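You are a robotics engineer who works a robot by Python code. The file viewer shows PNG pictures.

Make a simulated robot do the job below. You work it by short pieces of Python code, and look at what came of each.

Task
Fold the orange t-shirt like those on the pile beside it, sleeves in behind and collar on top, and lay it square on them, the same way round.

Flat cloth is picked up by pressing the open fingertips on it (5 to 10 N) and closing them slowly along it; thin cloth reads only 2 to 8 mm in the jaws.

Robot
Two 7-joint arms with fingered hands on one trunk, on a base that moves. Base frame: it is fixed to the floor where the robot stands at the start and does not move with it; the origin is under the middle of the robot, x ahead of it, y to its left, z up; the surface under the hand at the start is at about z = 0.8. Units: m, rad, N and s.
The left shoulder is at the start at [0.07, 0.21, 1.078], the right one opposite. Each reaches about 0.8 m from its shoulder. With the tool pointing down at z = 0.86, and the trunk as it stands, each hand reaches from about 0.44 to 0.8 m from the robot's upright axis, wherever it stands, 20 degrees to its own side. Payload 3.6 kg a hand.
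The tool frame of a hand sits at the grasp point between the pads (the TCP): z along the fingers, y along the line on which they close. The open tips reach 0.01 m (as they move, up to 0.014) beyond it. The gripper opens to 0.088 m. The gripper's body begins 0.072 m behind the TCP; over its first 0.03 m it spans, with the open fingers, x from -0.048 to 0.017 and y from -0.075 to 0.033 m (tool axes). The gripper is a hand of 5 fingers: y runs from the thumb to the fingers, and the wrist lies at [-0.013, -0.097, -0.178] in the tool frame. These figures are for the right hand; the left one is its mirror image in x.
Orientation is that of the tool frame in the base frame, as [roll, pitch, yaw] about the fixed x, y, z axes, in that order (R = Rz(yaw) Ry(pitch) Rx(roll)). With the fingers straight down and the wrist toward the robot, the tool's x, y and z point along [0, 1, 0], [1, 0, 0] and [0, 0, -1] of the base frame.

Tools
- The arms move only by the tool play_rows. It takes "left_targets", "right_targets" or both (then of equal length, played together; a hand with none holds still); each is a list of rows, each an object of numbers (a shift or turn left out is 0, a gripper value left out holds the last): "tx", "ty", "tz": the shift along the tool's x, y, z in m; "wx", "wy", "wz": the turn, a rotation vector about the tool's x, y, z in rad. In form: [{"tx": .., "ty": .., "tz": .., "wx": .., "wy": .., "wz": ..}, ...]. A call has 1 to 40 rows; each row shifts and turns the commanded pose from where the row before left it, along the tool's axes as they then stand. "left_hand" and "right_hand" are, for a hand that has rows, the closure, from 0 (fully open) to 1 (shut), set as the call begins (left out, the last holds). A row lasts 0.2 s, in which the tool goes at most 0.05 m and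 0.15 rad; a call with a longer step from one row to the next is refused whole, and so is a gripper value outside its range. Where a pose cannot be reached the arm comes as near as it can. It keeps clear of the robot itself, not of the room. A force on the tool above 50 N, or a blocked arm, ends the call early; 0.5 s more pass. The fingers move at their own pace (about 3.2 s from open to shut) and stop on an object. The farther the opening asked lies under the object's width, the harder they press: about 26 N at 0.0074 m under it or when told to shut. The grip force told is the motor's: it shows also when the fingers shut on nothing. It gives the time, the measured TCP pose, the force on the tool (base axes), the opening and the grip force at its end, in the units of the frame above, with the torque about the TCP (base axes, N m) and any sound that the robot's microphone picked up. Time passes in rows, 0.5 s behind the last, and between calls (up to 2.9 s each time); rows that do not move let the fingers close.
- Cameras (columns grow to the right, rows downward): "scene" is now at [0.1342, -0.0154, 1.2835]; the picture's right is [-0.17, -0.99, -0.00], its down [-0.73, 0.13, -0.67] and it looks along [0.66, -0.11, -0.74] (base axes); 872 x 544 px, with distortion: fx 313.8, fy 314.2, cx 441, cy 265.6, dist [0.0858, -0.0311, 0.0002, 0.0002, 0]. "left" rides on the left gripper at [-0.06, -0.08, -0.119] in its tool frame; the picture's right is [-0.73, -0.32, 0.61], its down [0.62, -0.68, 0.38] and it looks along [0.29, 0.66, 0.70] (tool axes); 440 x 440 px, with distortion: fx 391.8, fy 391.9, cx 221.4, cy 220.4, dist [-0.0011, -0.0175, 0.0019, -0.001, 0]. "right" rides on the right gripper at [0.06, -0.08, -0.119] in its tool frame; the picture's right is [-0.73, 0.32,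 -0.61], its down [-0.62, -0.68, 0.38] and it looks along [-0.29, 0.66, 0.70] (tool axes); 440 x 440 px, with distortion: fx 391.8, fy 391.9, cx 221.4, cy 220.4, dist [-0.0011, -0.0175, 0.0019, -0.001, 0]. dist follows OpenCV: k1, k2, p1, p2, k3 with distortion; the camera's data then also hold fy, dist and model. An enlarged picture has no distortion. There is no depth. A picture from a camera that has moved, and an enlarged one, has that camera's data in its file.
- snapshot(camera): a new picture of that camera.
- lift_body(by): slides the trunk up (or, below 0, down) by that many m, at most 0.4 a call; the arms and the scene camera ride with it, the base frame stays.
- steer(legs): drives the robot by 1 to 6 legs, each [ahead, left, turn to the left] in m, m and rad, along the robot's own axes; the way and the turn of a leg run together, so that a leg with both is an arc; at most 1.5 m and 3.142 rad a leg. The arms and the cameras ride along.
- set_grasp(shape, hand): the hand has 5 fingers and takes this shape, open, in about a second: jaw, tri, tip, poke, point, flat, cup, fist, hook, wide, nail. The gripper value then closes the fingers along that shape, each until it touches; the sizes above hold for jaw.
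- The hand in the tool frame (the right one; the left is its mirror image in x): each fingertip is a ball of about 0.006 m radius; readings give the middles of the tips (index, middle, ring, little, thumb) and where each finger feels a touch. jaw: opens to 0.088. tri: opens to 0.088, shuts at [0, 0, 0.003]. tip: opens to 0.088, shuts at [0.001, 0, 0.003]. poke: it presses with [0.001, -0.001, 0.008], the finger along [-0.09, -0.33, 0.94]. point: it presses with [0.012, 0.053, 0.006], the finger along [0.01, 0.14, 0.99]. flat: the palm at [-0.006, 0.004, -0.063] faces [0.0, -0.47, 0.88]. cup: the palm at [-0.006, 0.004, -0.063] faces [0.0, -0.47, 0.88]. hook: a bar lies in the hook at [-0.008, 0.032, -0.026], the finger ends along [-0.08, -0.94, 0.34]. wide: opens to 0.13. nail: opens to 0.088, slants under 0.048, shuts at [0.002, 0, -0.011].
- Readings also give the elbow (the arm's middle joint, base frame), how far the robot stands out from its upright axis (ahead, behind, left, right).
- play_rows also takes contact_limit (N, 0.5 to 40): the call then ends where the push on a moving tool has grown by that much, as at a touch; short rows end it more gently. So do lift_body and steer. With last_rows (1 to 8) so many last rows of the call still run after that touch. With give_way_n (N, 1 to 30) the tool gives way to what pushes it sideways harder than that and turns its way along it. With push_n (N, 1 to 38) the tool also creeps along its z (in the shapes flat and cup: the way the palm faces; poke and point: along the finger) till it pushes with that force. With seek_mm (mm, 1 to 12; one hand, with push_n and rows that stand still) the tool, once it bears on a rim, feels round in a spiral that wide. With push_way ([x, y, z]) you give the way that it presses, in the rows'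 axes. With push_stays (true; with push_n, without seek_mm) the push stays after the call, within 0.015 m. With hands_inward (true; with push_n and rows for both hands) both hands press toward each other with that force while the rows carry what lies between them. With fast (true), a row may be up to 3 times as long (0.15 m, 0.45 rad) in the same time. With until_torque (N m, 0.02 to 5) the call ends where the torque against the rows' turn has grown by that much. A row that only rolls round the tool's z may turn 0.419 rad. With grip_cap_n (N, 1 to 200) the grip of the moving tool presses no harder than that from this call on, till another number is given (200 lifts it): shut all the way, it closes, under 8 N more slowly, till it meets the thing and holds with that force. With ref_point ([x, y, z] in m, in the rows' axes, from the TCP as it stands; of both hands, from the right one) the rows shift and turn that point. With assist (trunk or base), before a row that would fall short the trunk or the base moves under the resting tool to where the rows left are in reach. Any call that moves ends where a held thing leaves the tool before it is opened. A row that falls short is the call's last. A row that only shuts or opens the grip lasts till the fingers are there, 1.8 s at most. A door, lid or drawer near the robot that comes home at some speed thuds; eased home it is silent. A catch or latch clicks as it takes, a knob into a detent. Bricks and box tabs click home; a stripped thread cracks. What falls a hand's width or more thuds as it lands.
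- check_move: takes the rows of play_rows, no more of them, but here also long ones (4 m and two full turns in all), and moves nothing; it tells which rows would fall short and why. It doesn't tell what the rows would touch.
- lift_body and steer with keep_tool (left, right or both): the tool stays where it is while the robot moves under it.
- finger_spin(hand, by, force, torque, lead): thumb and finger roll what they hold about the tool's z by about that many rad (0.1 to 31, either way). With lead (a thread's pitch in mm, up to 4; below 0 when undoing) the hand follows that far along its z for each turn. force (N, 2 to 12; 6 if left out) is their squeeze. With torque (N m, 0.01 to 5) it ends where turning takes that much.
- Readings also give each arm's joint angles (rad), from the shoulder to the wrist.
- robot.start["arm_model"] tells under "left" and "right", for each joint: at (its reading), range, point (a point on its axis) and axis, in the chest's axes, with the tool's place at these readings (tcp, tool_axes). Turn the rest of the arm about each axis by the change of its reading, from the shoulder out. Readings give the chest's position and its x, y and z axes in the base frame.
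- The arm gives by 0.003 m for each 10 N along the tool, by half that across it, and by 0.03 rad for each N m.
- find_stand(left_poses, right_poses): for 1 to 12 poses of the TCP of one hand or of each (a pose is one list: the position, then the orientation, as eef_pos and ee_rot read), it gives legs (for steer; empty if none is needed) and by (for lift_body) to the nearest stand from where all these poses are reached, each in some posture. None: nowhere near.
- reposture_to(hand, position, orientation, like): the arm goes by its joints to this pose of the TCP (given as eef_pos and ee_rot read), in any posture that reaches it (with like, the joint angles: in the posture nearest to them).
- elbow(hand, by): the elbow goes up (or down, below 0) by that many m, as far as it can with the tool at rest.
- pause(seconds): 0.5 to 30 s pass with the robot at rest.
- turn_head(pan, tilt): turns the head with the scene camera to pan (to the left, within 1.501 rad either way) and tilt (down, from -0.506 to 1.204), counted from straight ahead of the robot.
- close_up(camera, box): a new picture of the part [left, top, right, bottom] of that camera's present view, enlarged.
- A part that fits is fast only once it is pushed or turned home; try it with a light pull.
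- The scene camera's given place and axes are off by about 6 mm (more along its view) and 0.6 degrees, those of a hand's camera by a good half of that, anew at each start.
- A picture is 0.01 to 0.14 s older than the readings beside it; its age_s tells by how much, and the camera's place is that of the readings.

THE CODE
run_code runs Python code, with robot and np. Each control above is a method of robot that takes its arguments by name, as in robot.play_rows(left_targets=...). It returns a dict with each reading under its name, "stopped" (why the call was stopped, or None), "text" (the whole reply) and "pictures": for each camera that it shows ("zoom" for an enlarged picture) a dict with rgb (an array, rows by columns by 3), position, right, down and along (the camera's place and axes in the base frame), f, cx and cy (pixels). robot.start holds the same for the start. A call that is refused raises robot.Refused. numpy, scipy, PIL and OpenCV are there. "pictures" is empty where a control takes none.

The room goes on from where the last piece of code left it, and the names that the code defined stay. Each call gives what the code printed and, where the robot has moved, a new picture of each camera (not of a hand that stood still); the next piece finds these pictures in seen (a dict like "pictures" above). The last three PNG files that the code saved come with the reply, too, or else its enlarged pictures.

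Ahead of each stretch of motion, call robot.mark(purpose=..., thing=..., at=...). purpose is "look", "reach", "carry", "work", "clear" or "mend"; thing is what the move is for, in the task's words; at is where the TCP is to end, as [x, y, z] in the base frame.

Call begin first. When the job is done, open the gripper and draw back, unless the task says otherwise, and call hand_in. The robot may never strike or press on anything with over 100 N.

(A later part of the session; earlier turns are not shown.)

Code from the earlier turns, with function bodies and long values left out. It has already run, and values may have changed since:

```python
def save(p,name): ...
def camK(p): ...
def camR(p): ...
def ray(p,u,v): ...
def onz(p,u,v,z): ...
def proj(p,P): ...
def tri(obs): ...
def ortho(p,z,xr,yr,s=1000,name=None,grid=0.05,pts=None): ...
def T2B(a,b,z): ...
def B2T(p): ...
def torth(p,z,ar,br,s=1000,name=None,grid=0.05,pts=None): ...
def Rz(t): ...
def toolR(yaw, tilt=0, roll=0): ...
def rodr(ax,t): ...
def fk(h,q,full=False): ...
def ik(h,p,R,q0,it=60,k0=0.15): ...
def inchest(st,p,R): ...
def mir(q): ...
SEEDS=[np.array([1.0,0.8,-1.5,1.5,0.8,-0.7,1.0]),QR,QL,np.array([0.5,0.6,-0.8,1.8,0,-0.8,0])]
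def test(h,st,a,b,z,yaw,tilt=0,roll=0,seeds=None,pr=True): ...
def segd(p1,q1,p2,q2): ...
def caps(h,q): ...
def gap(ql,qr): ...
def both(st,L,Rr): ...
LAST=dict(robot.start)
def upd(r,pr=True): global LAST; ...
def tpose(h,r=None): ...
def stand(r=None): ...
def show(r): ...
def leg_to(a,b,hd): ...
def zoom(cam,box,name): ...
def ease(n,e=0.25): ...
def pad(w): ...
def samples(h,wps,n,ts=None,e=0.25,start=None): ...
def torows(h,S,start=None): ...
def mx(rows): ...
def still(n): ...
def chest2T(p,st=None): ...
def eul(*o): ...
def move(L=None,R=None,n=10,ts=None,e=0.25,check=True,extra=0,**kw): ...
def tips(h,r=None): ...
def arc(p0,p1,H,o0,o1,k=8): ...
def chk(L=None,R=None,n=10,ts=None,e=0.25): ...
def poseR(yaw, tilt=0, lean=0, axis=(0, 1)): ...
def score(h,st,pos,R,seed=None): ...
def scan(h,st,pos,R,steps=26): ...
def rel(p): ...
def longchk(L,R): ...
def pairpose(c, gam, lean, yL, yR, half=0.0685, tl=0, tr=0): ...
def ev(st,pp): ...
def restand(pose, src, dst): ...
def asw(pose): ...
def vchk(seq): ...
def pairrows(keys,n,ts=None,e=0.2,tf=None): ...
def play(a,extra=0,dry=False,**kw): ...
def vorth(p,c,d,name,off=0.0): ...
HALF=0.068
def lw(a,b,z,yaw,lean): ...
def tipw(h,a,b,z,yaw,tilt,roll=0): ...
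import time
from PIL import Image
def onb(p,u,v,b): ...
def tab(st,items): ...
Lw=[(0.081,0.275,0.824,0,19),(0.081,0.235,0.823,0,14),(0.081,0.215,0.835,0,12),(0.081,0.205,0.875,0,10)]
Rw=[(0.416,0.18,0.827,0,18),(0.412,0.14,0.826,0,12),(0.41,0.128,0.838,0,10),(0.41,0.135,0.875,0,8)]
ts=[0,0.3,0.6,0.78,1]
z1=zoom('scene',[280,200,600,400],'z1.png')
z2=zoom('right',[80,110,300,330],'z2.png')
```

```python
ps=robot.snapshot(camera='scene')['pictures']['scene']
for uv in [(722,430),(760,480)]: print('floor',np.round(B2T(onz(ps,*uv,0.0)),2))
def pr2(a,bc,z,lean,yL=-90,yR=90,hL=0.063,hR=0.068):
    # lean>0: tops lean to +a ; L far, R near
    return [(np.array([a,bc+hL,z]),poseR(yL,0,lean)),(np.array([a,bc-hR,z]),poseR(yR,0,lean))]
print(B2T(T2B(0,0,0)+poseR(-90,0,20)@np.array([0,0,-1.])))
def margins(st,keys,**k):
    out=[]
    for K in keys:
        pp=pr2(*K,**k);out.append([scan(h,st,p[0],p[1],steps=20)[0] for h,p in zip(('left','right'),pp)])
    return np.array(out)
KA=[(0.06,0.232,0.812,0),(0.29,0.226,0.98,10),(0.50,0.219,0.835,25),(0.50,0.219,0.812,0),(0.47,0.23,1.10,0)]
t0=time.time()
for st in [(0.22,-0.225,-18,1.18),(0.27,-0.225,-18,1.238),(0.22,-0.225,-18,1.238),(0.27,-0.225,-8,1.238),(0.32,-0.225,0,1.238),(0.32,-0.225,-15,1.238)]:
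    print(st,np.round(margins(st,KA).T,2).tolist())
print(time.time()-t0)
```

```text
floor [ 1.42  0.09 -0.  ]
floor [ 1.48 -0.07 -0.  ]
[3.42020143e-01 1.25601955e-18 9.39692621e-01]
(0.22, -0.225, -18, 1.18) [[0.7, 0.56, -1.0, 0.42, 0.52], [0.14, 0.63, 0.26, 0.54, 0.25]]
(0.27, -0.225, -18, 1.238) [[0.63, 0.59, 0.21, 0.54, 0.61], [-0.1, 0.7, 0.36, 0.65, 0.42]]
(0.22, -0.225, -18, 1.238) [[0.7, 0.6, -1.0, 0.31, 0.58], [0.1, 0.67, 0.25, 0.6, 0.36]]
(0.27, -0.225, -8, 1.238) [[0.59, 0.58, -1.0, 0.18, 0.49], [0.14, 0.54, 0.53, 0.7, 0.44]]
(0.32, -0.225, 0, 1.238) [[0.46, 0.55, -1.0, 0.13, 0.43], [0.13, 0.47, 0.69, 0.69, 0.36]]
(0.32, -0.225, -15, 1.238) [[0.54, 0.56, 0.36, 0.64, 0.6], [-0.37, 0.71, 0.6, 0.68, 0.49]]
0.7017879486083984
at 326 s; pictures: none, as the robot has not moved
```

```python
import itertools
KA=[(0.06,0.232,0.812,0),(0.50,0.219,0.835,20),(0.50,0.219,0.812,0)]
res=[]
for a0,hd,tz in itertools.product((0.22,0.25,0.28,0.31),(-22,-16,-10,-4,2),(1.12,1.18,1.238)):
    for yR in (90,75):
        m=margins((a0,-0.215,hd,tz),KA,yR=yR);res.append((m.min(),a0,hd,tz,yR,np.round(m.T,2).tolist()))
for x in sorted(res,reverse=True)[:12]: print(x)
KB=[(0.885,0.238,1.07,-5),(0.80,0.243,1.0,-15),(0.675,0.25,0.862,-25)]
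res=[]
for a0,hd,tz in itertools.product((0.44,0.49,0.54),(-50,-40,-30,-20,-10),(1.18,1.238,1.30)):
    m=margins((a0,-0.215,hd,tz),KB);res.append((m.min(),a0,hd,tz,np.round(m.T,2).tolist()))
for x in sorted(res,reverse=True)[:14]: print(x)
```

```text
(np.float64(0.17966203724313104), 0.31, -4, 1.12, 75, [[0.49, 0.18, 0.42], [0.18, 0.46, 0.36]])
(np.float64(0.16323428545395643), 0.31, -4, 1.12, 90, [[0.49, 0.18, 0.42], [0.16, 0.55, 0.45]])
(np.float64(0.15882139133272843), 0.28, -10, 1.12, 75, [[0.53, 0.24, 0.49], [0.16, 0.58, 0.47]])
(np.float64(0.14906839722025172), 0.28, -10, 1.18, 75, [[0.6, 0.2, 0.44], [0.15, 0.64, 0.58]])
(np.float64(0.1450260689631937), 0.22, -16, 1.12, 90, [[0.62, 0.15, 0.44], [0.21, 0.32, 0.52]])
(np.float64(0.1450260689631937), 0.22, -16, 1.12, 75, [[0.62, 0.15, 0.44], [0.24, 0.46, 0.63]])
(np.float64(0.14074175510664777), 0.25, -16, 1.12, 75, [[0.57, 0.3, 0.55], [0.14, 0.54, 0.59]])
(np.float64(0.13766602708318015), 0.28, -10, 1.12, 90, [[0.53, 0.24, 0.49], [0.14, 0.47, 0.57]])
(np.float64(0.13428971110776028), 0.25, -16, 1.18, 75, [[0.66, 0.26, 0.5], [0.13, 0.55, 0.7]])
(np.float64(0.1327470861016417), 0.31, -4, 1.18, 90, [[0.51, 0.13, 0.37], [0.14, 0.59, 0.56]])
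(np.float64(0.1327470861016417), 0.31, -4, 1.18, 75, [[0.51, 0.13, 0.37], [0.17, 0.58, 0.47]])
(np.float64(0.12240024604099198), 0.22, -22, 1.12, 75, [[0.61, 0.35, 0.61], [0.12, 0.44, 0.6]])
(np.float64(0.33940767757182466), 0.54, -20, 1.3, [[0.36, 0.73, 0.84], [0.34, 0.47, 0.53]])
(np.float64(0.30125247807576194), 0.54, -30, 1.3, [[0.68, 0.96, 1.03], [0.3, 0.48, 0.38]])
(np.float64(0.2545341724236829), 0.54, -20, 1.238, [[0.37, 0.77, 0.77], [0.25, 0.42, 0.51]])
(np.float64(0.2307879068602805), 0.54, -30, 1.238, [[0.68, 0.88, 0.9], [0.23, 0.45, 0.41]])
(np.float64(0.2153088364209832), 0.49, -30, 1.3, [[0.47, 0.85, 0.94], [0.22, 0.43, 0.47]])
(np.float64(0.1817799348017688), 0.54, -40, 1.3, [[0.76, 0.86, 1.05], [0.2, 0.43, 0.18]])
(np.float64(0.17755999871499606), 0.54, -20, 1.18, [[0.36, 0.78, 0.61], [0.18, 0.37, 0.49]])
(np.float64(0.143016349513029), 0.49, -30, 1.238, [[0.49, 0.87, 0.84], [0.14, 0.38, 0.48]])
(np.float64(0.13842825812815085), 0.54, -40, 1.238, [[0.71, 0.77, 0.84], [0.14, 0.39, 0.22]])
(np.float64(0.12066267409456932), 0.54, -30, 1.18, [[0.64, 0.82, 0.65], [0.12, 0.4, 0.41]])
(np.float64(0.10216790620614669), 0.49, -40, 1.3, [[0.74, 0.95, 1.1], [0.1, 0.4, 0.27]])
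(np.float64(0.048853157642280376), 0.54, -40, 1.18, [[0.66, 0.73, 0.7], [0.05, 0.34, 0.22]])
(np.float64(0.032226060612042806), 0.49, -30, 1.18, [[0.47, 0.84, 0.63], [0.03, 0.34, 0.47]])
(np.float64(0.032042202720757196), 0.49, -40, 1.238, [[0.69, 0.9, 0.91], [0.03, 0.36, 0.29]])
at 326 s; pictures: none, as the robot has not moved
```

```python
z4=zoom('scene',[435,275,505,325],'z4.png')
```

```text
at 326 s; pictures: z4.png
```

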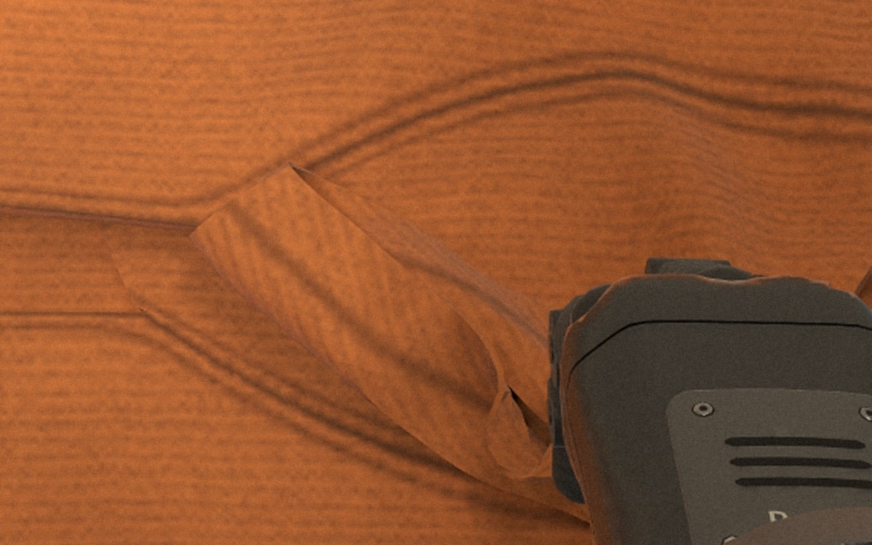

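```python
for nm,a,b in [('lip corner',(141,62),(291,164)),('lip base',(48,50),(192,234)),('slit',(176,256),(511,388))]:
    X,e=tri([(z2,*a),(z4,*b)]);print(nm,np.round(B2T(X),3),np.round(e,4))
Lw=[(0.075,0.24,0.885,-28,7),(0.064,0.28,0.88,-65,3),(0.06,0.293,0.86,-90,0)]
Rw=[(0.32,0.175,0.895,28,6),(0.17,0.175,0.895,65,2),(0.066,0.168,0.865,90,0)]
chk(L=Lw,R=Rw,n=20)
chk(R=Rw,n=20)
```

```text
lip corner [0.355 0.235 0.836] [0.0017 0.0017]
lip base [0.334 0.226 0.824] [0.0003 0.0003]
slit [0.396 0.19  0.827] [0.0009 0.0009]
[(np.float64(0.007), np.float64(0.105)), (np.float64(0.023), np.float64(0.106))] ['every row is in reach']
[(np.float64(0.023), np.float64(0.106))] ['every row is in reach']
at 326 s; pictures: scene
```

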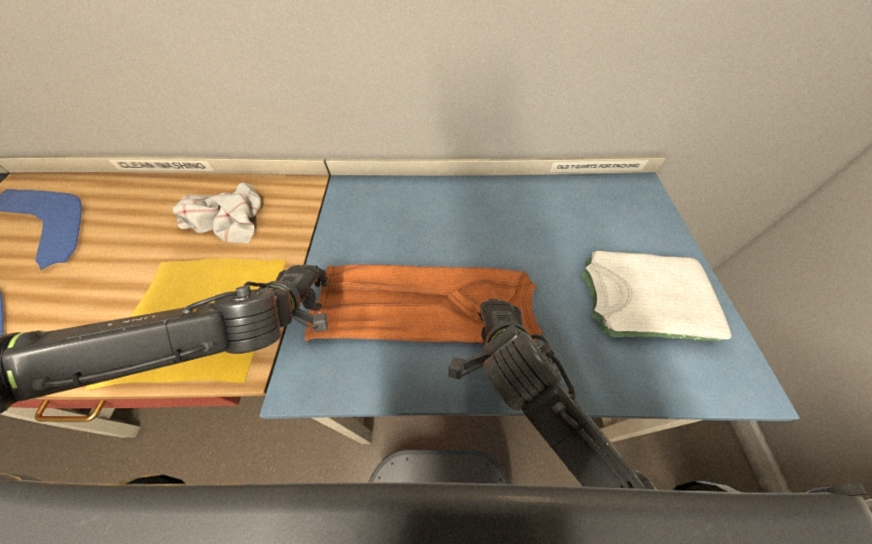

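```python
Rw=[(0.407,0.205,0.872,12,5),(0.403,0.243,0.85,22,1),(0.399,0.243,0.827,25,0),(0.365,0.208,0.825,25,0),(0.333,0.175,0.825,27,0)]
ts=[0,0.25,0.45,0.58,0.8,1]
chk(R=Rw,n=15,ts=ts,e=0.15)
robot.mark(purpose="work", thing="sleeve of the orange t-shirt", at=[float(x) for x in T2B(0.333,0.175,0.825)])
r=move(R=Rw,n=15,ts=ts,e=0.15)
Lw=[(0.078,0.222,0.882,-14,8),(0.072,0.252,0.885,-40,5),(0.066,0.283,0.877,-72,2),(0.064,0.293,0.86,-90,0)]
Rw=[(0.315,0.166,0.852,33,0),(0.235,0.166,0.885,53,0),(0.115,0.165,0.885,79,0),(0.062,0.164,0.86,90,0)]
ts=[0,0.18,0.45,0.8,1]
chk(L=Lw,R=Rw,n=17,ts=ts,e=0.2)
robot.mark(purpose="reach", thing="hem of the orange t-shirt", at=[float(x) for x in T2B(0.06,0.164,0.815)])
r=move(L=Lw,R=Rw,n=17,ts=ts,e=0.2,left_hand=0.42,right_hand=0.42)
z1=zoom('scene',[280,200,600,400],'z1.png')
torth(z1,0.808,(0.0,0.65),(0.05,0.45),s=1500,name='o.png',grid=0.05);
```

```text
[(np.float64(0.022), np.float64(0.079))] ['every row is in reach']
t 329.4 stopped None stand [ 0.32  -0.225 -0.386  1.237]
  l [0.081, 0.205, 0.875, 0.219, 9.889, -0.116] F [0.0, 0.3, -0.1] w 0.0317 g 0.1 q [0.78, 1.2, -1.48, 2.24, 0.05, -1.04, 1.51]
  r [0.333, 0.175, 0.825, 26.785, 0.091, -0.286] F [-0.6, 1.0, 0.6] w 0.0335 g 0.1 q [0.09, 0.26, -0.73, 2.01, 0.04, -1.28, 0.35]
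[(np.float64(0.008), np.float64(0.124)), (np.float64(0.026), np.float64(0.103))] ['every row is in reach']
t 333.3 stopped None stand [ 0.32  -0.225 -0.386  1.236]
  l [0.064, 0.294, 0.86, -89.984, -0.023, -0.115] F [0.0, -0.1, 1.0] w 0.0524 g 0.2 q [1.21, 0.87, -1.64, 1.23, 2.17, -1.02, -1.52]
  r [0.062, 0.163, 0.861, 90.383, -0.091, 0.172] F [-0.6, 0.4, 0.4] w 0.0502 g 0.1 q [0.99, -0.21, -1.5, 1.14, 1.15, -0.88, -0.29]
at 333 s; pictures: scene, right, left, z1.png, o.png
```

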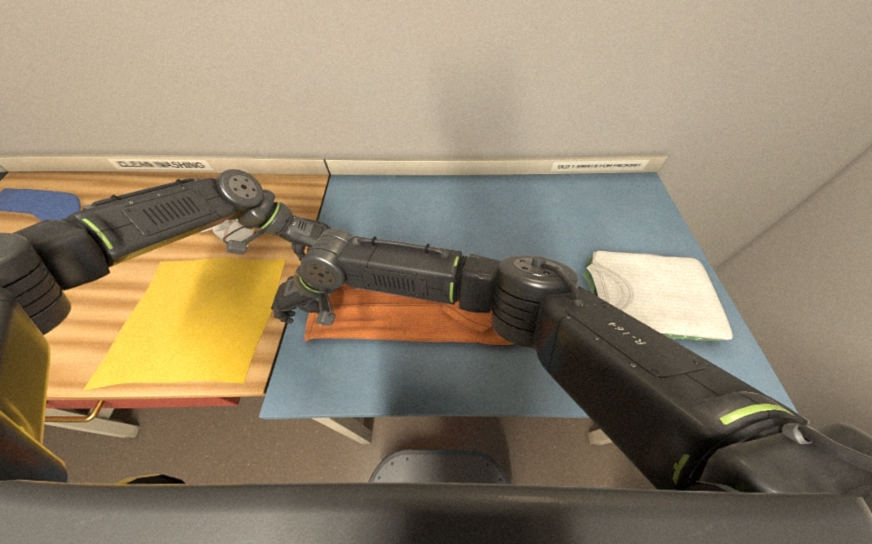

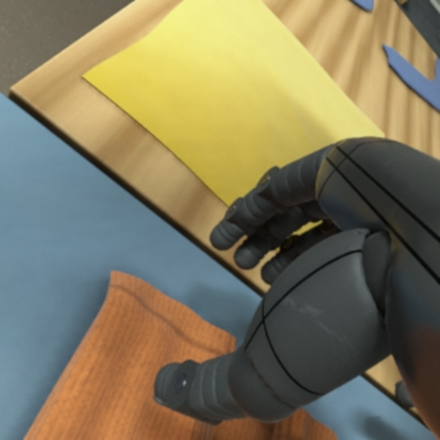

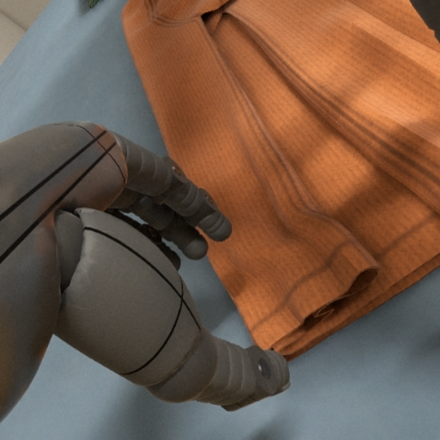

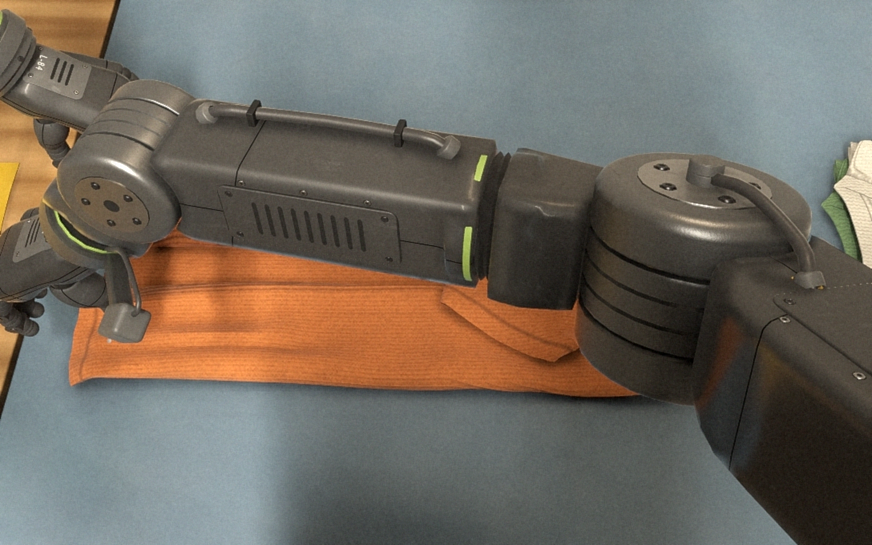

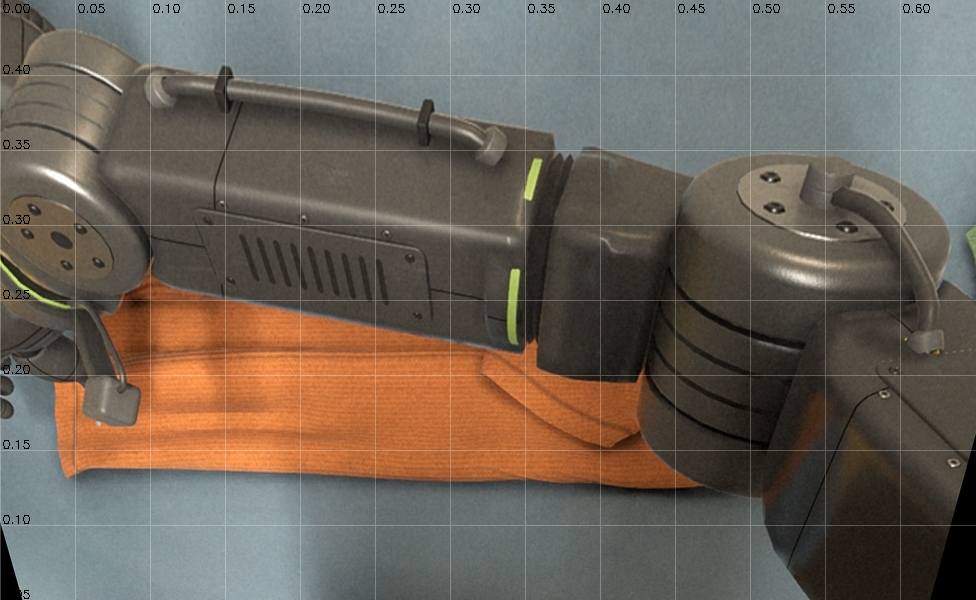

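```python
a=torth(seen['right'],0.808,(0.0,0.16),(0.11,0.35),s=3000,grid=0.02)
b=torth(seen['left'],0.808,(0.0,0.16),(0.11,0.35),s=3000,grid=0.02)
Image.fromarray(np.hstack([b[:720],a[:720]])).save('o.png')
z3=zoom('left',[220,220,420,420],'z3.png')
print([np.round(t,3) for t in tips('left')]);print([np.round(t,3) for t in tips('right')])
```

```text
[array([0.094, 0.289, 0.856]), array([0.096, 0.303, 0.856]), array([0.096, 0.317, 0.86 ]), array([0.097, 0.329, 0.87 ]), array([0.032, 0.293, 0.857])]
[array([0.031, 0.158, 0.858]), array([0.031, 0.172, 0.858]), array([0.03 , 0.186, 0.861]), array([0.03 , 0.198, 0.871]), array([0.094, 0.164, 0.858])]
at 333 s; pictures: o.png, z3.png
```

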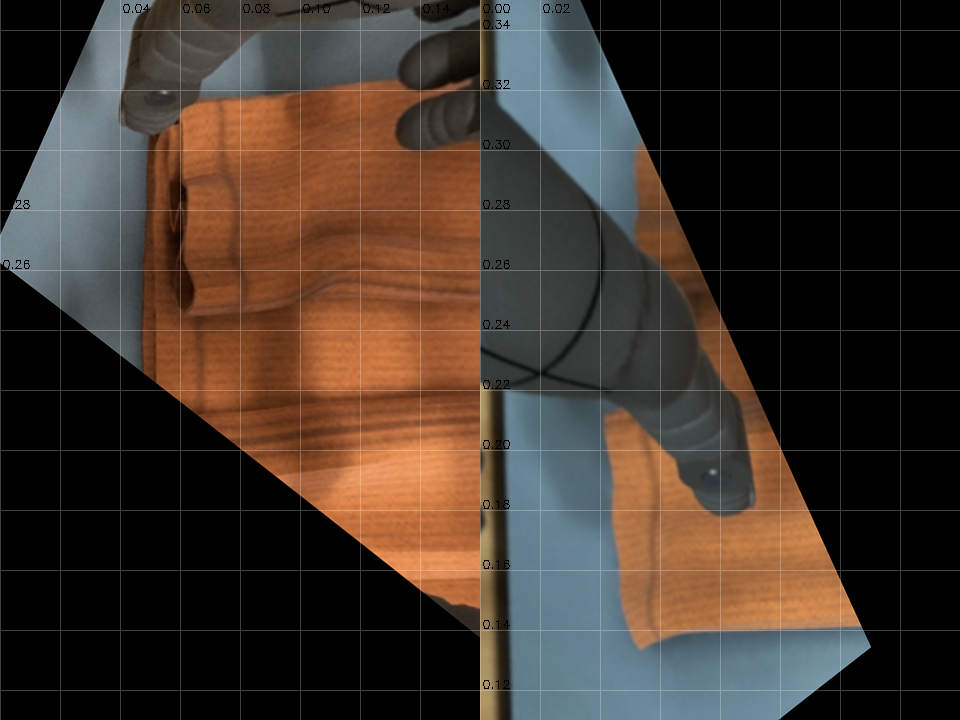

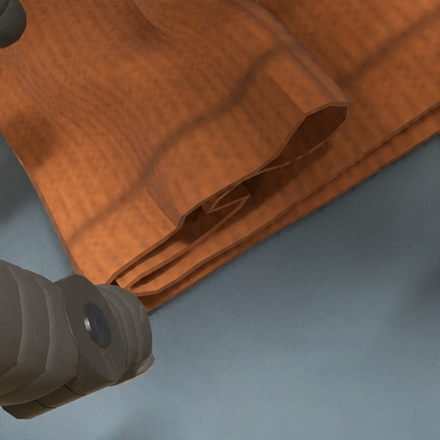

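```python
r=move(L=[(0.064,0.293,0.819,-90,3)],R=[(0.063,0.165,0.819,90,-3)],n=5)
r=upd(robot.play_rows(left_targets=still(6),right_targets=still(6),push_n=7))
r=upd(robot.play_rows(left_targets=still(12),right_targets=still(12),push_n=7,left_hand=1.0,right_hand=1.0))
z2=zoom('right',[80,200,300,420],'z2.png')
z3=zoom('left',[140,180,380,420],'z3.png')
```

```text
t 335.6 stopped None stand [ 0.32  -0.225 -0.386  1.236]
  l [0.065, 0.293, 0.82, -89.984, 2.899, 0.0] F [0.2, 0.0, 0.4] w 0.0524 g 0.0 q [1.09, 0.81, -1.58, 1.09, 2.23, -1.02, -1.66]
  r [0.063, 0.165, 0.819, 89.982, -2.727, -0.0] F [-0.3, 0.9, 1.3] w 0.0502 g 0.0 q [0.93, -0.27, -1.53, 0.98, 1.15, -0.84, -0.37]
t 337.2 stopped None stand [ 0.32  -0.225 -0.386  1.237]
  l [0.065, 0.293, 0.812, -89.876, 3.071, 0.115] F [0.5, 0.0, 5.5] w 0.0525 g 0.0 q [1.07, 0.78, -1.57, 1.05, 2.23, -1.02, -1.69]
  r [0.063, 0.165, 0.812, 89.982, -2.727, -0.0] F [-0.5, 0.6, 2.9] w 0.0502 g 0.0 q [0.92, -0.28, -1.53, 0.95, 1.15, -0.83, -0.4]
t 342.0 stopped None stand [ 0.32  -0.225 -0.386  1.236]
  l [0.065, 0.293, 0.813, -89.984, 3.013, 0.0] F [-1.0, -0.7, 6.9] w 0.0 g 26.0 q [1.08, 0.78, -1.57, 1.04, 2.23, -1.03, -1.69]
  r [0.064, 0.165, 0.812, 90.091, -2.727, -0.115] F [0.2, -0.2, 7.3] w 0.0 g 25.5 q [0.92, -0.28, -1.53, 0.94, 1.15, -0.83, -0.4]
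at 342 s; pictures: scene, right, left, z2.png, z3.png
```

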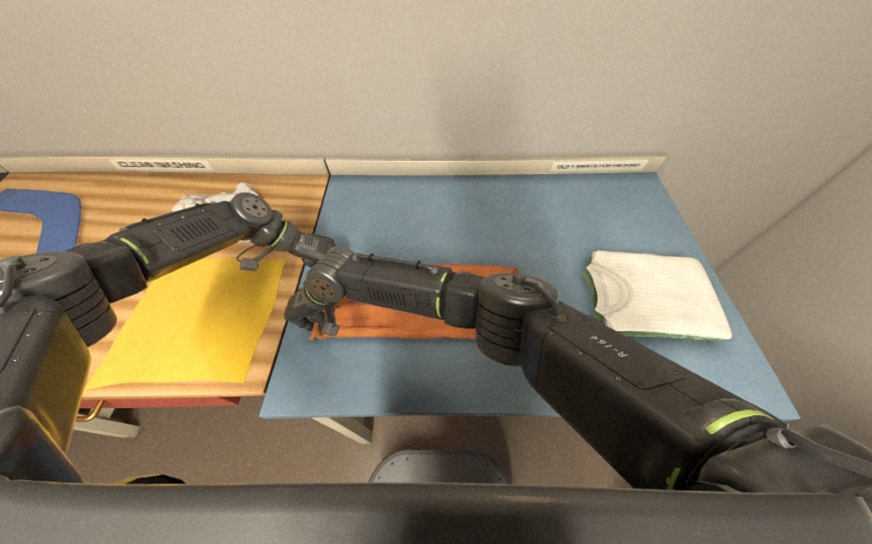

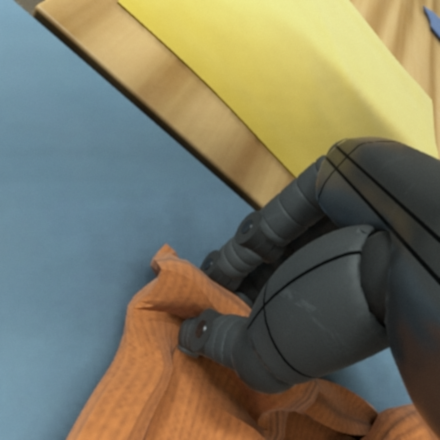

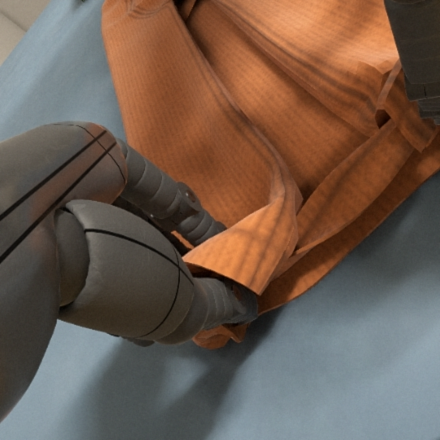

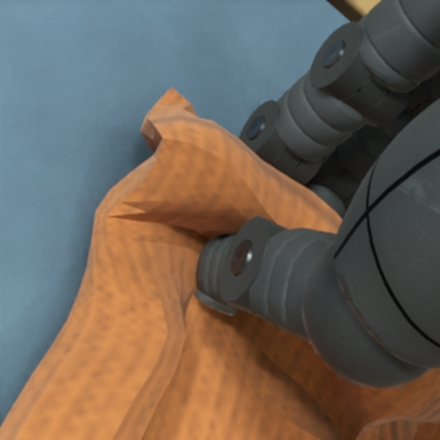

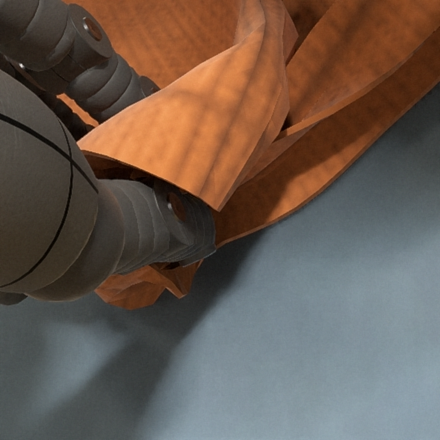

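```python
def pw(keys,yL=-90,yR=90):
    # keys: (a,bL,bR,z,lean)
    return [asw((np.array([k[0],k[1],k[3]]),poseR(yL,0,k[4]))) for k in keys],[asw((np.array([k[0],k[2],k[3]]),poseR(yR,0,k[4]))) for k in keys]
Lw,Rw=pw([(0.077,0.293,0.164,0.845,-1),(0.12,0.292,0.163,0.895,2),(0.17,0.291,0.162,0.932,5),(0.22,0.29,0.161,0.952,8)])
print(np.round(Lw,2),np.round(Rw,2))
chk(L=Lw,R=Rw,n=11)
robot.mark(purpose="work", thing="half fold of the orange t-shirt", at=[float(x) for x in T2B(0.50,0.155,0.835)])
r=move(L=Lw,R=Rw,n=11)
```

```text
[[ 8.0e-02  2.9e-01  8.4e-01 -9.0e+01  1.0e+00  0.0e+00]
 [ 1.2e-01  2.9e-01  9.0e-01 -9.0e+01 -2.0e+00  0.0e+00]
 [ 1.7e-01  2.9e-01  9.3e-01 -9.0e+01 -5.0e+00  0.0e+00]
 [ 2.2e-01  2.9e-01  9.5e-01 -9.0e+01 -8.0e+00  0.0e+00]] [[ 8.0e-02  1.6e-01  8.4e-01  9.0e+01 -1.0e+00  0.0e+00]
 [ 1.2e-01  1.6e-01  9.0e-01  9.0e+01  2.0e+00  0.0e+00]
 [ 1.7e-01  1.6e-01  9.3e-01  9.0e+01  5.0e+00  0.0e+00]
 [ 2.2e-01  1.6e-01  9.5e-01  9.0e+01  8.0e+00 -0.0e+00]]
[(np.float64(0.026), np.float64(0.022)), (np.float64(0.026), np.float64(0.023))] ['every row is in reach']
t 345.2 stopped None stand [ 0.32  -0.225 -0.386  1.238]
  l [0.22, 0.289, 0.948, -89.911, -8.113, 0.116] F [-0.6, -0.2, 0.0] w 0.0 g 26.4 q [1.47, 0.66, -1.74, 1.55, 1.86, -0.96, -0.82]
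  r [0.22, 0.161, 0.95, 89.614, 7.826, 0.174] F [0.0, -0.6, -0.3] w 0.0 g 26.1 q [1.04, 0.4, -1.38, 1.89, 1.23, -0.92, -0.19]
at 345 s; pictures: scene, right, left
```

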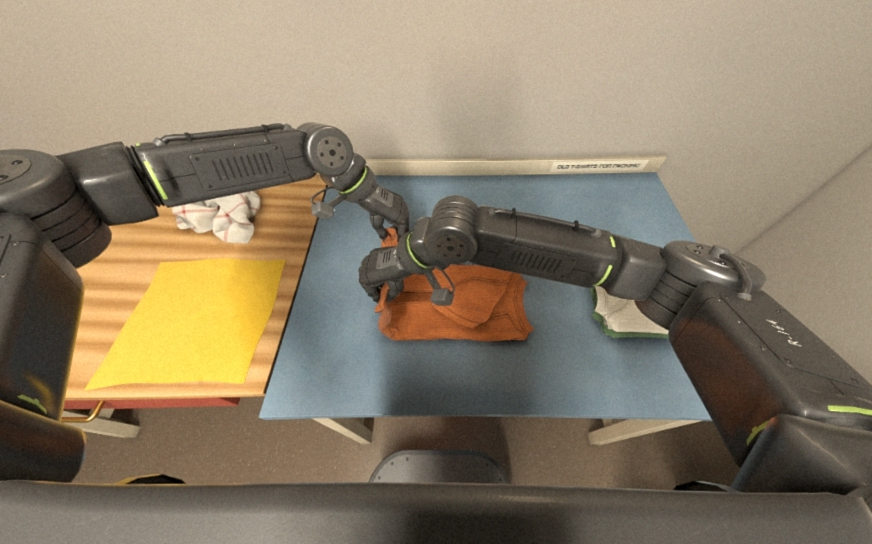

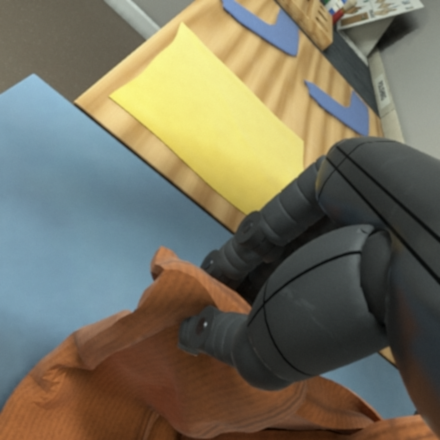

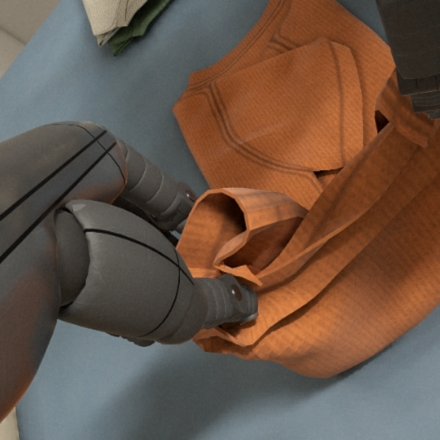

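```python
z1=zoom('scene',[340,215,560,355],'z1.png')
torth(z1,0.808,(0.15,0.62),(0.08,0.38),s=2000,name='o.png',grid=0.02);
z3=zoom('left',[160,160,400,400],'z3.png')
```

```text
at 345 s; pictures: z1.png, o.png, z3.png
```

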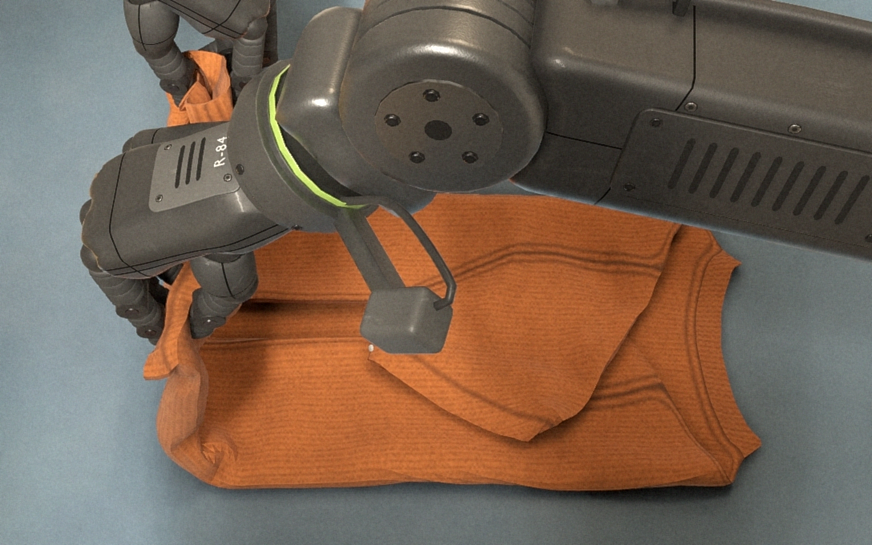

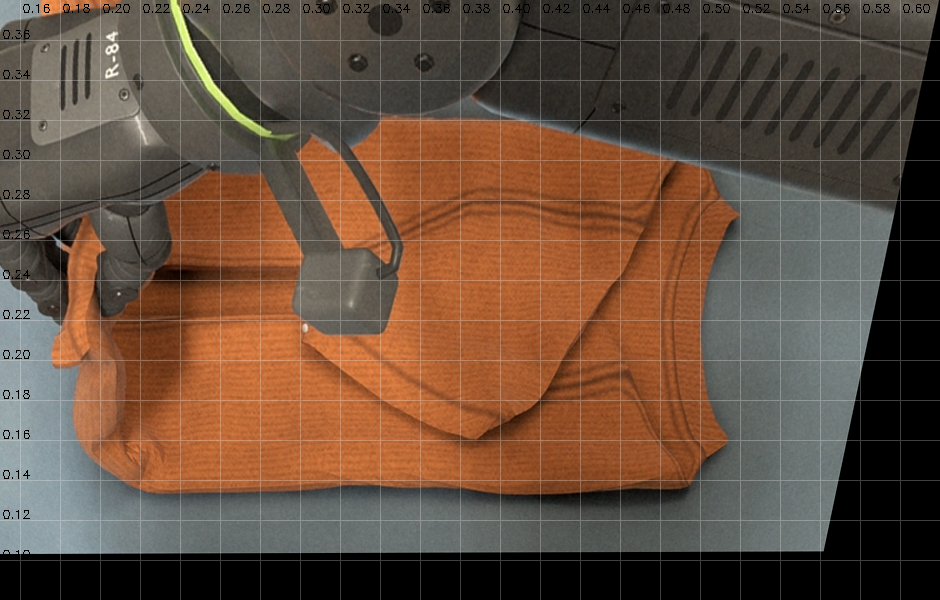

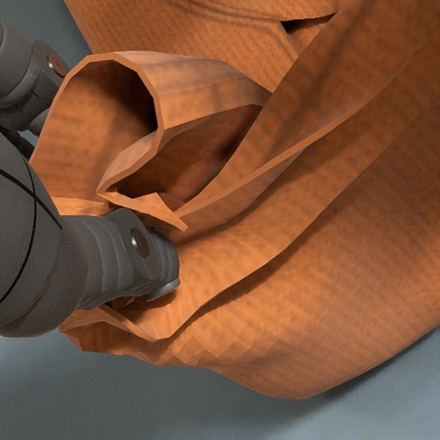

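```python
r=upd(robot.steer(legs=[leg_to(0.445,-0.225,-0.386)]))
Lw,Rw=pw([(0.395,0.289,0.162,0.928,14),(0.432,0.289,0.162,0.885,20),(0.446,0.289,0.162,0.843,24)])
chk(L=Lw,R=Rw,n=10)
r=move(L=Lw,R=Rw,n=10)
z1=zoom('scene',[290,215,510,355],'z1.png')
torth(z1,0.812,(0.15,0.62),(0.08,0.38),s=2000,name='o.png',grid=0.02);
```

```text
t 346.9 stopped None stand [ 0.446 -0.228  0.187  1.238]
  l [0.349, 0.291, 0.949, -89.968, -8.227, 0.116] F [-0.1, 0.2, 0.2] w 0.0 g 26.0 q [1.47, 0.66, -1.74, 1.55, 1.86, -0.96, -0.82]
  r [0.349, 0.163, 0.95, 89.499, 7.883, 0.174] F [0.2, 0.7, 0.7] w 0.0 g 25.6 q [1.04, 0.4, -1.38, 1.88, 1.23, -0.92, -0.19]
[(np.float64(0.02), np.float64(0.037)), (np.float64(0.02), np.float64(0.039))] ['every row is in reach']
t 350.6 stopped None stand [ 0.446 -0.228  0.187  1.238]
  l [0.445, 0.289, 0.843, -89.807, -24.098, -0.126] F [0.3, -0.1, 0.8] w 0.0 g 26.1 q [1.36, 0.17, -1.9, 1.17, 1.64, -0.96, -0.59]
  r [0.445, 0.162, 0.843, 90.325, 23.984, 0.0] F [0.7, -0.5, 0.8] w 0.0 g 25.6 q [0.64, 0.69, -1.25, 1.74, 1.78, -0.62, -1.15]
at 351 s; pictures: scene, right, left, z1.png, o.png
```

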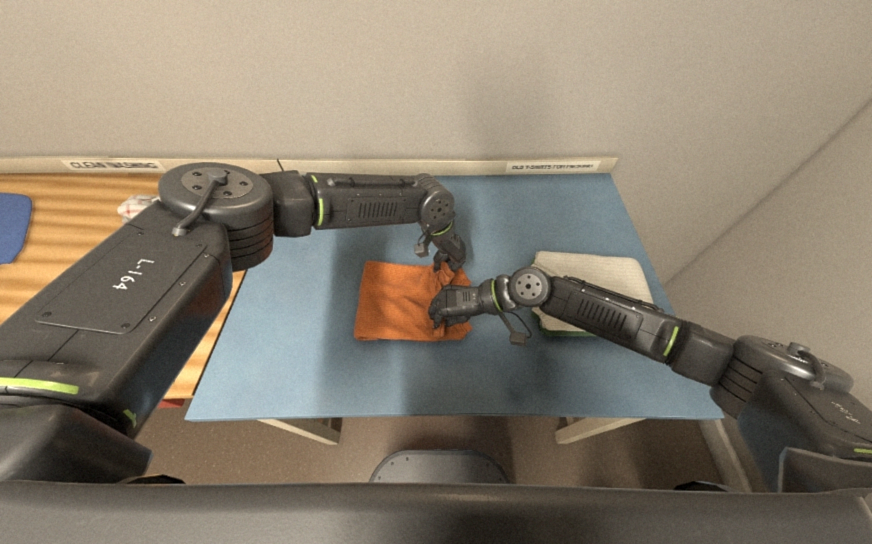

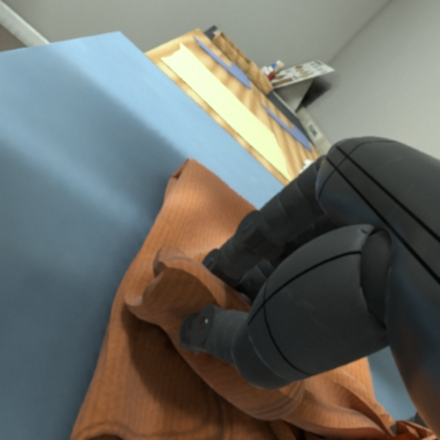

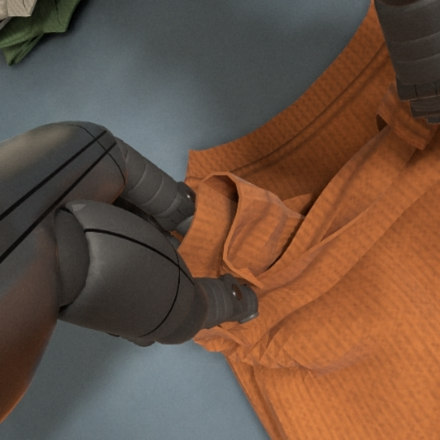

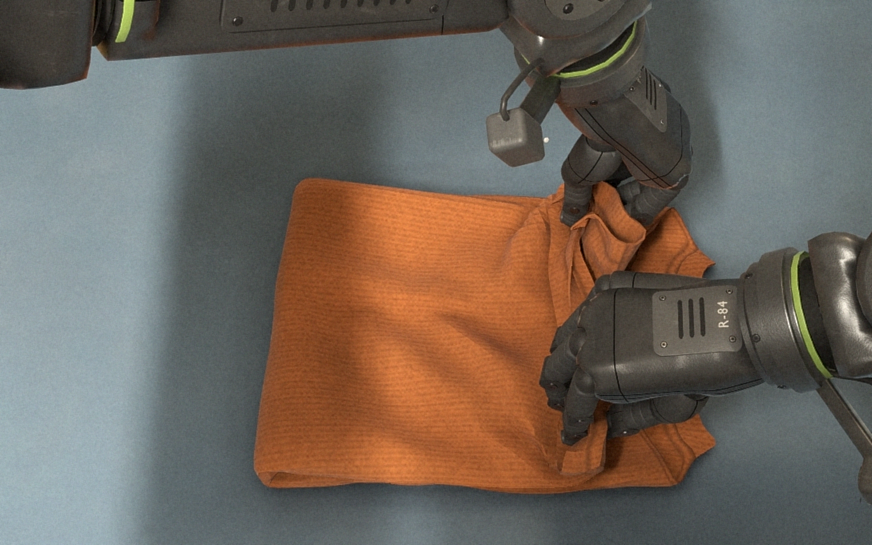

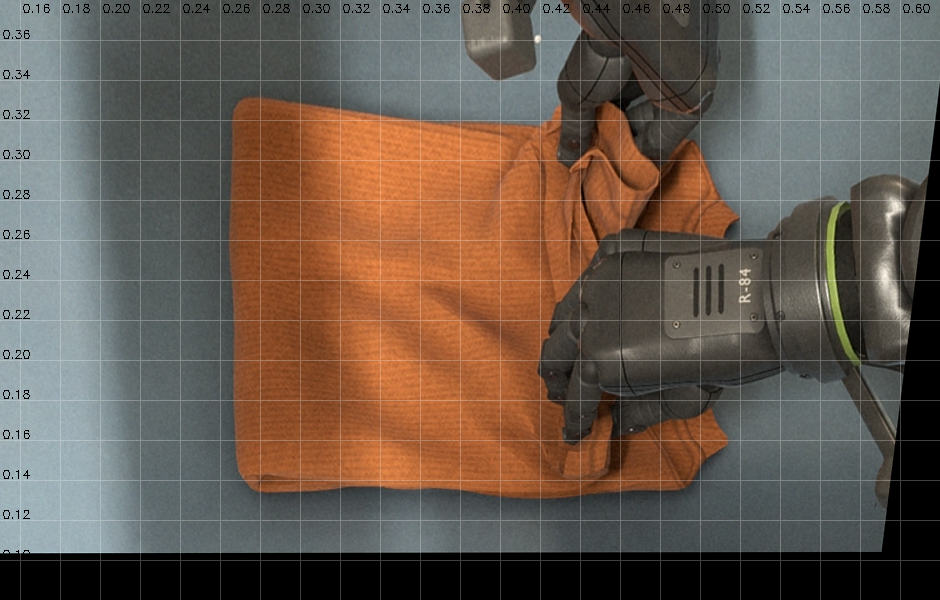

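```python
robot.mark(purpose="clear", thing="hem of the orange t-shirt", at=[float(x) for x in T2B(0.505,0.162,0.862)])
Lw,Rw=pw([(0.451,0.289,0.162,0.838,24)])
r=move(L=Lw,R=Rw,n=4,left_hand=0.62,right_hand=0.62)
Lw,Rw=pw([(0.478,0.288,0.162,0.83,14),(0.512,0.287,0.162,0.826,5),(0.522,0.286,0.162,0.838,2),(0.50,0.285,0.163,0.866,0)])
ts=[0,0.28,0.58,0.74,1]
chk(L=Lw,R=Rw,n=12,ts=ts,e=0.15)
r=move(L=Lw,R=Rw,n=12,ts=ts,e=0.15)
z1=zoom('scene',[330,225,530,355],'z1.png')
torth(z1,0.812,(0.2,0.62),(0.08,0.38),s=2000,name='o.png',grid=0.02);
```

```text
t 351.8 stopped None stand [ 0.446 -0.228  0.187  1.238]
  l [0.451, 0.289, 0.838, -90.202, -23.811, 0.313] F [0.7, 0.3, 0.4] w 0.0337 g 0.2 q [1.35, 0.15, -1.9, 1.16, 1.64, -0.96, -0.59]
  r [0.451, 0.162, 0.838, 89.816, 24.098, 0.126] F [0.4, -0.7, 0.7] w 0.0324 g 0.0 q [0.62, 0.7, -1.23, 1.73, 1.8, -0.62, -1.18]
[(np.float64(0.014), np.float64(0.058)), (np.float64(0.014), np.float64(0.059))] ['every row is in reach']
t 354.8 stopped None stand [ 0.446 -0.228  0.187  1.237]
  l [0.5, 0.285, 0.866, -89.985, -0.32, -0.172] F [-0.2, -0.3, 0.2] w 0.0337 g 0.1 q [1.25, 0.28, -1.71, 1.25, 1.81, -0.75, -0.8]
  r [0.5, 0.163, 0.867, 90.095, -0.206, -0.286] F [0.0, 0.4, 0.0] w 0.0323 g 0.1 q [0.9, 0.77, -1.4, 1.95, 1.32, -0.88, -0.53]
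at 355 s; pictures: scene, right, left, z1.png, o.png
```

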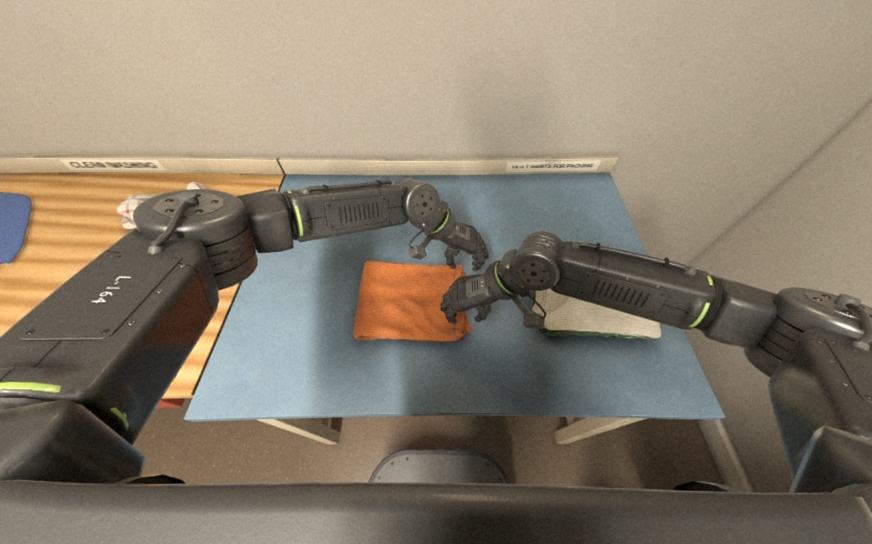

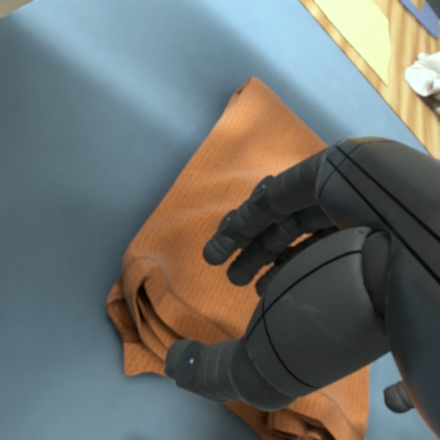

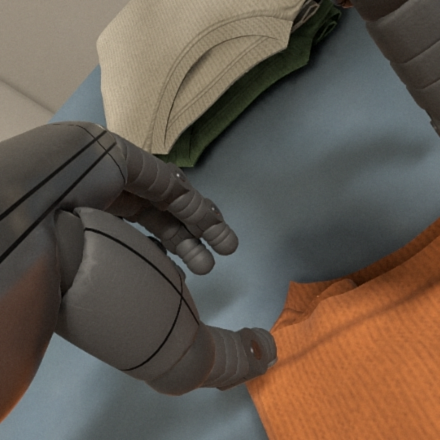

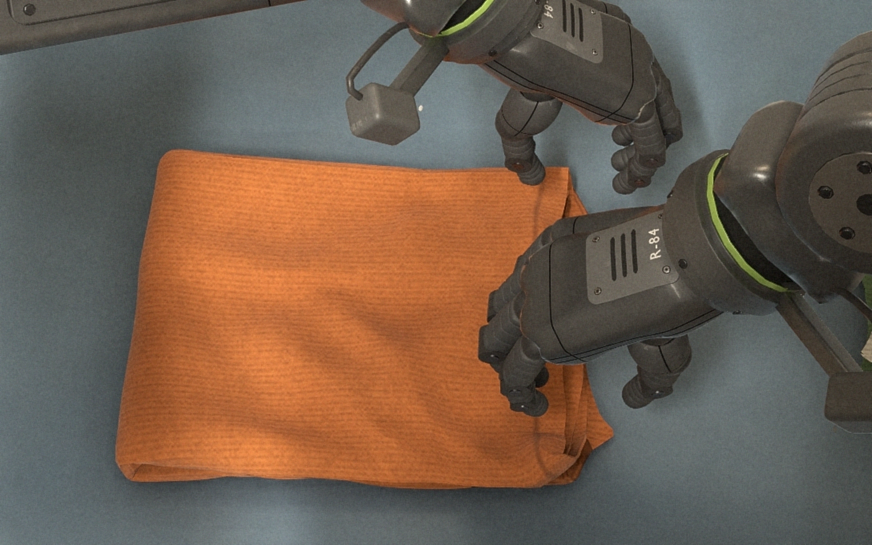

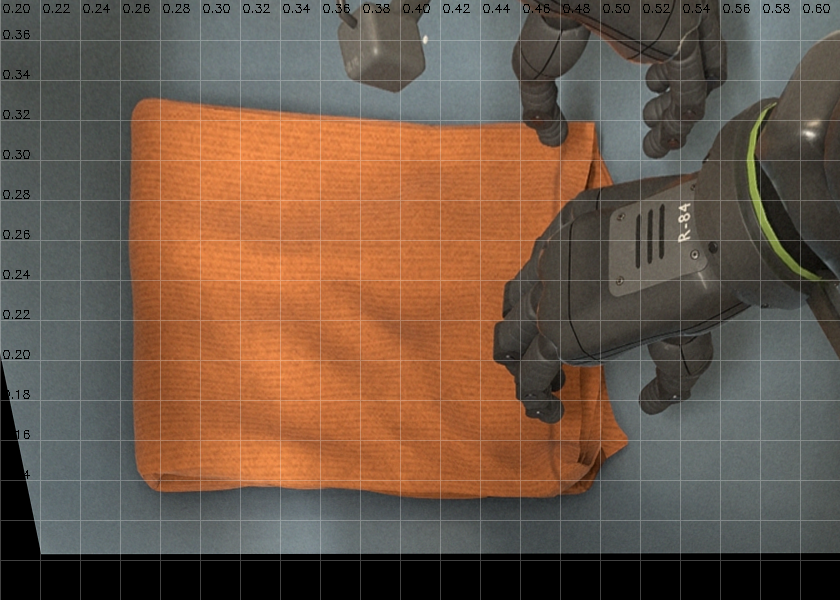

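```python
z2=zoom('right',[80,230,270,420],'z2.png')
z3=zoom('left',[230,210,440,420],'z3.png')
a=torth(seen['right'],0.812,(0.42,0.56),(0.11,0.35),s=3000,grid=0.02)
b=torth(seen['left'],0.812,(0.42,0.56),(0.11,0.35),s=3000,grid=0.02)
Image.fromarray(np.hstack([b[:720],a[:720]])).save('o.png')
```

```text
at 355 s; pictures: z2.png, z3.png, o.png
```

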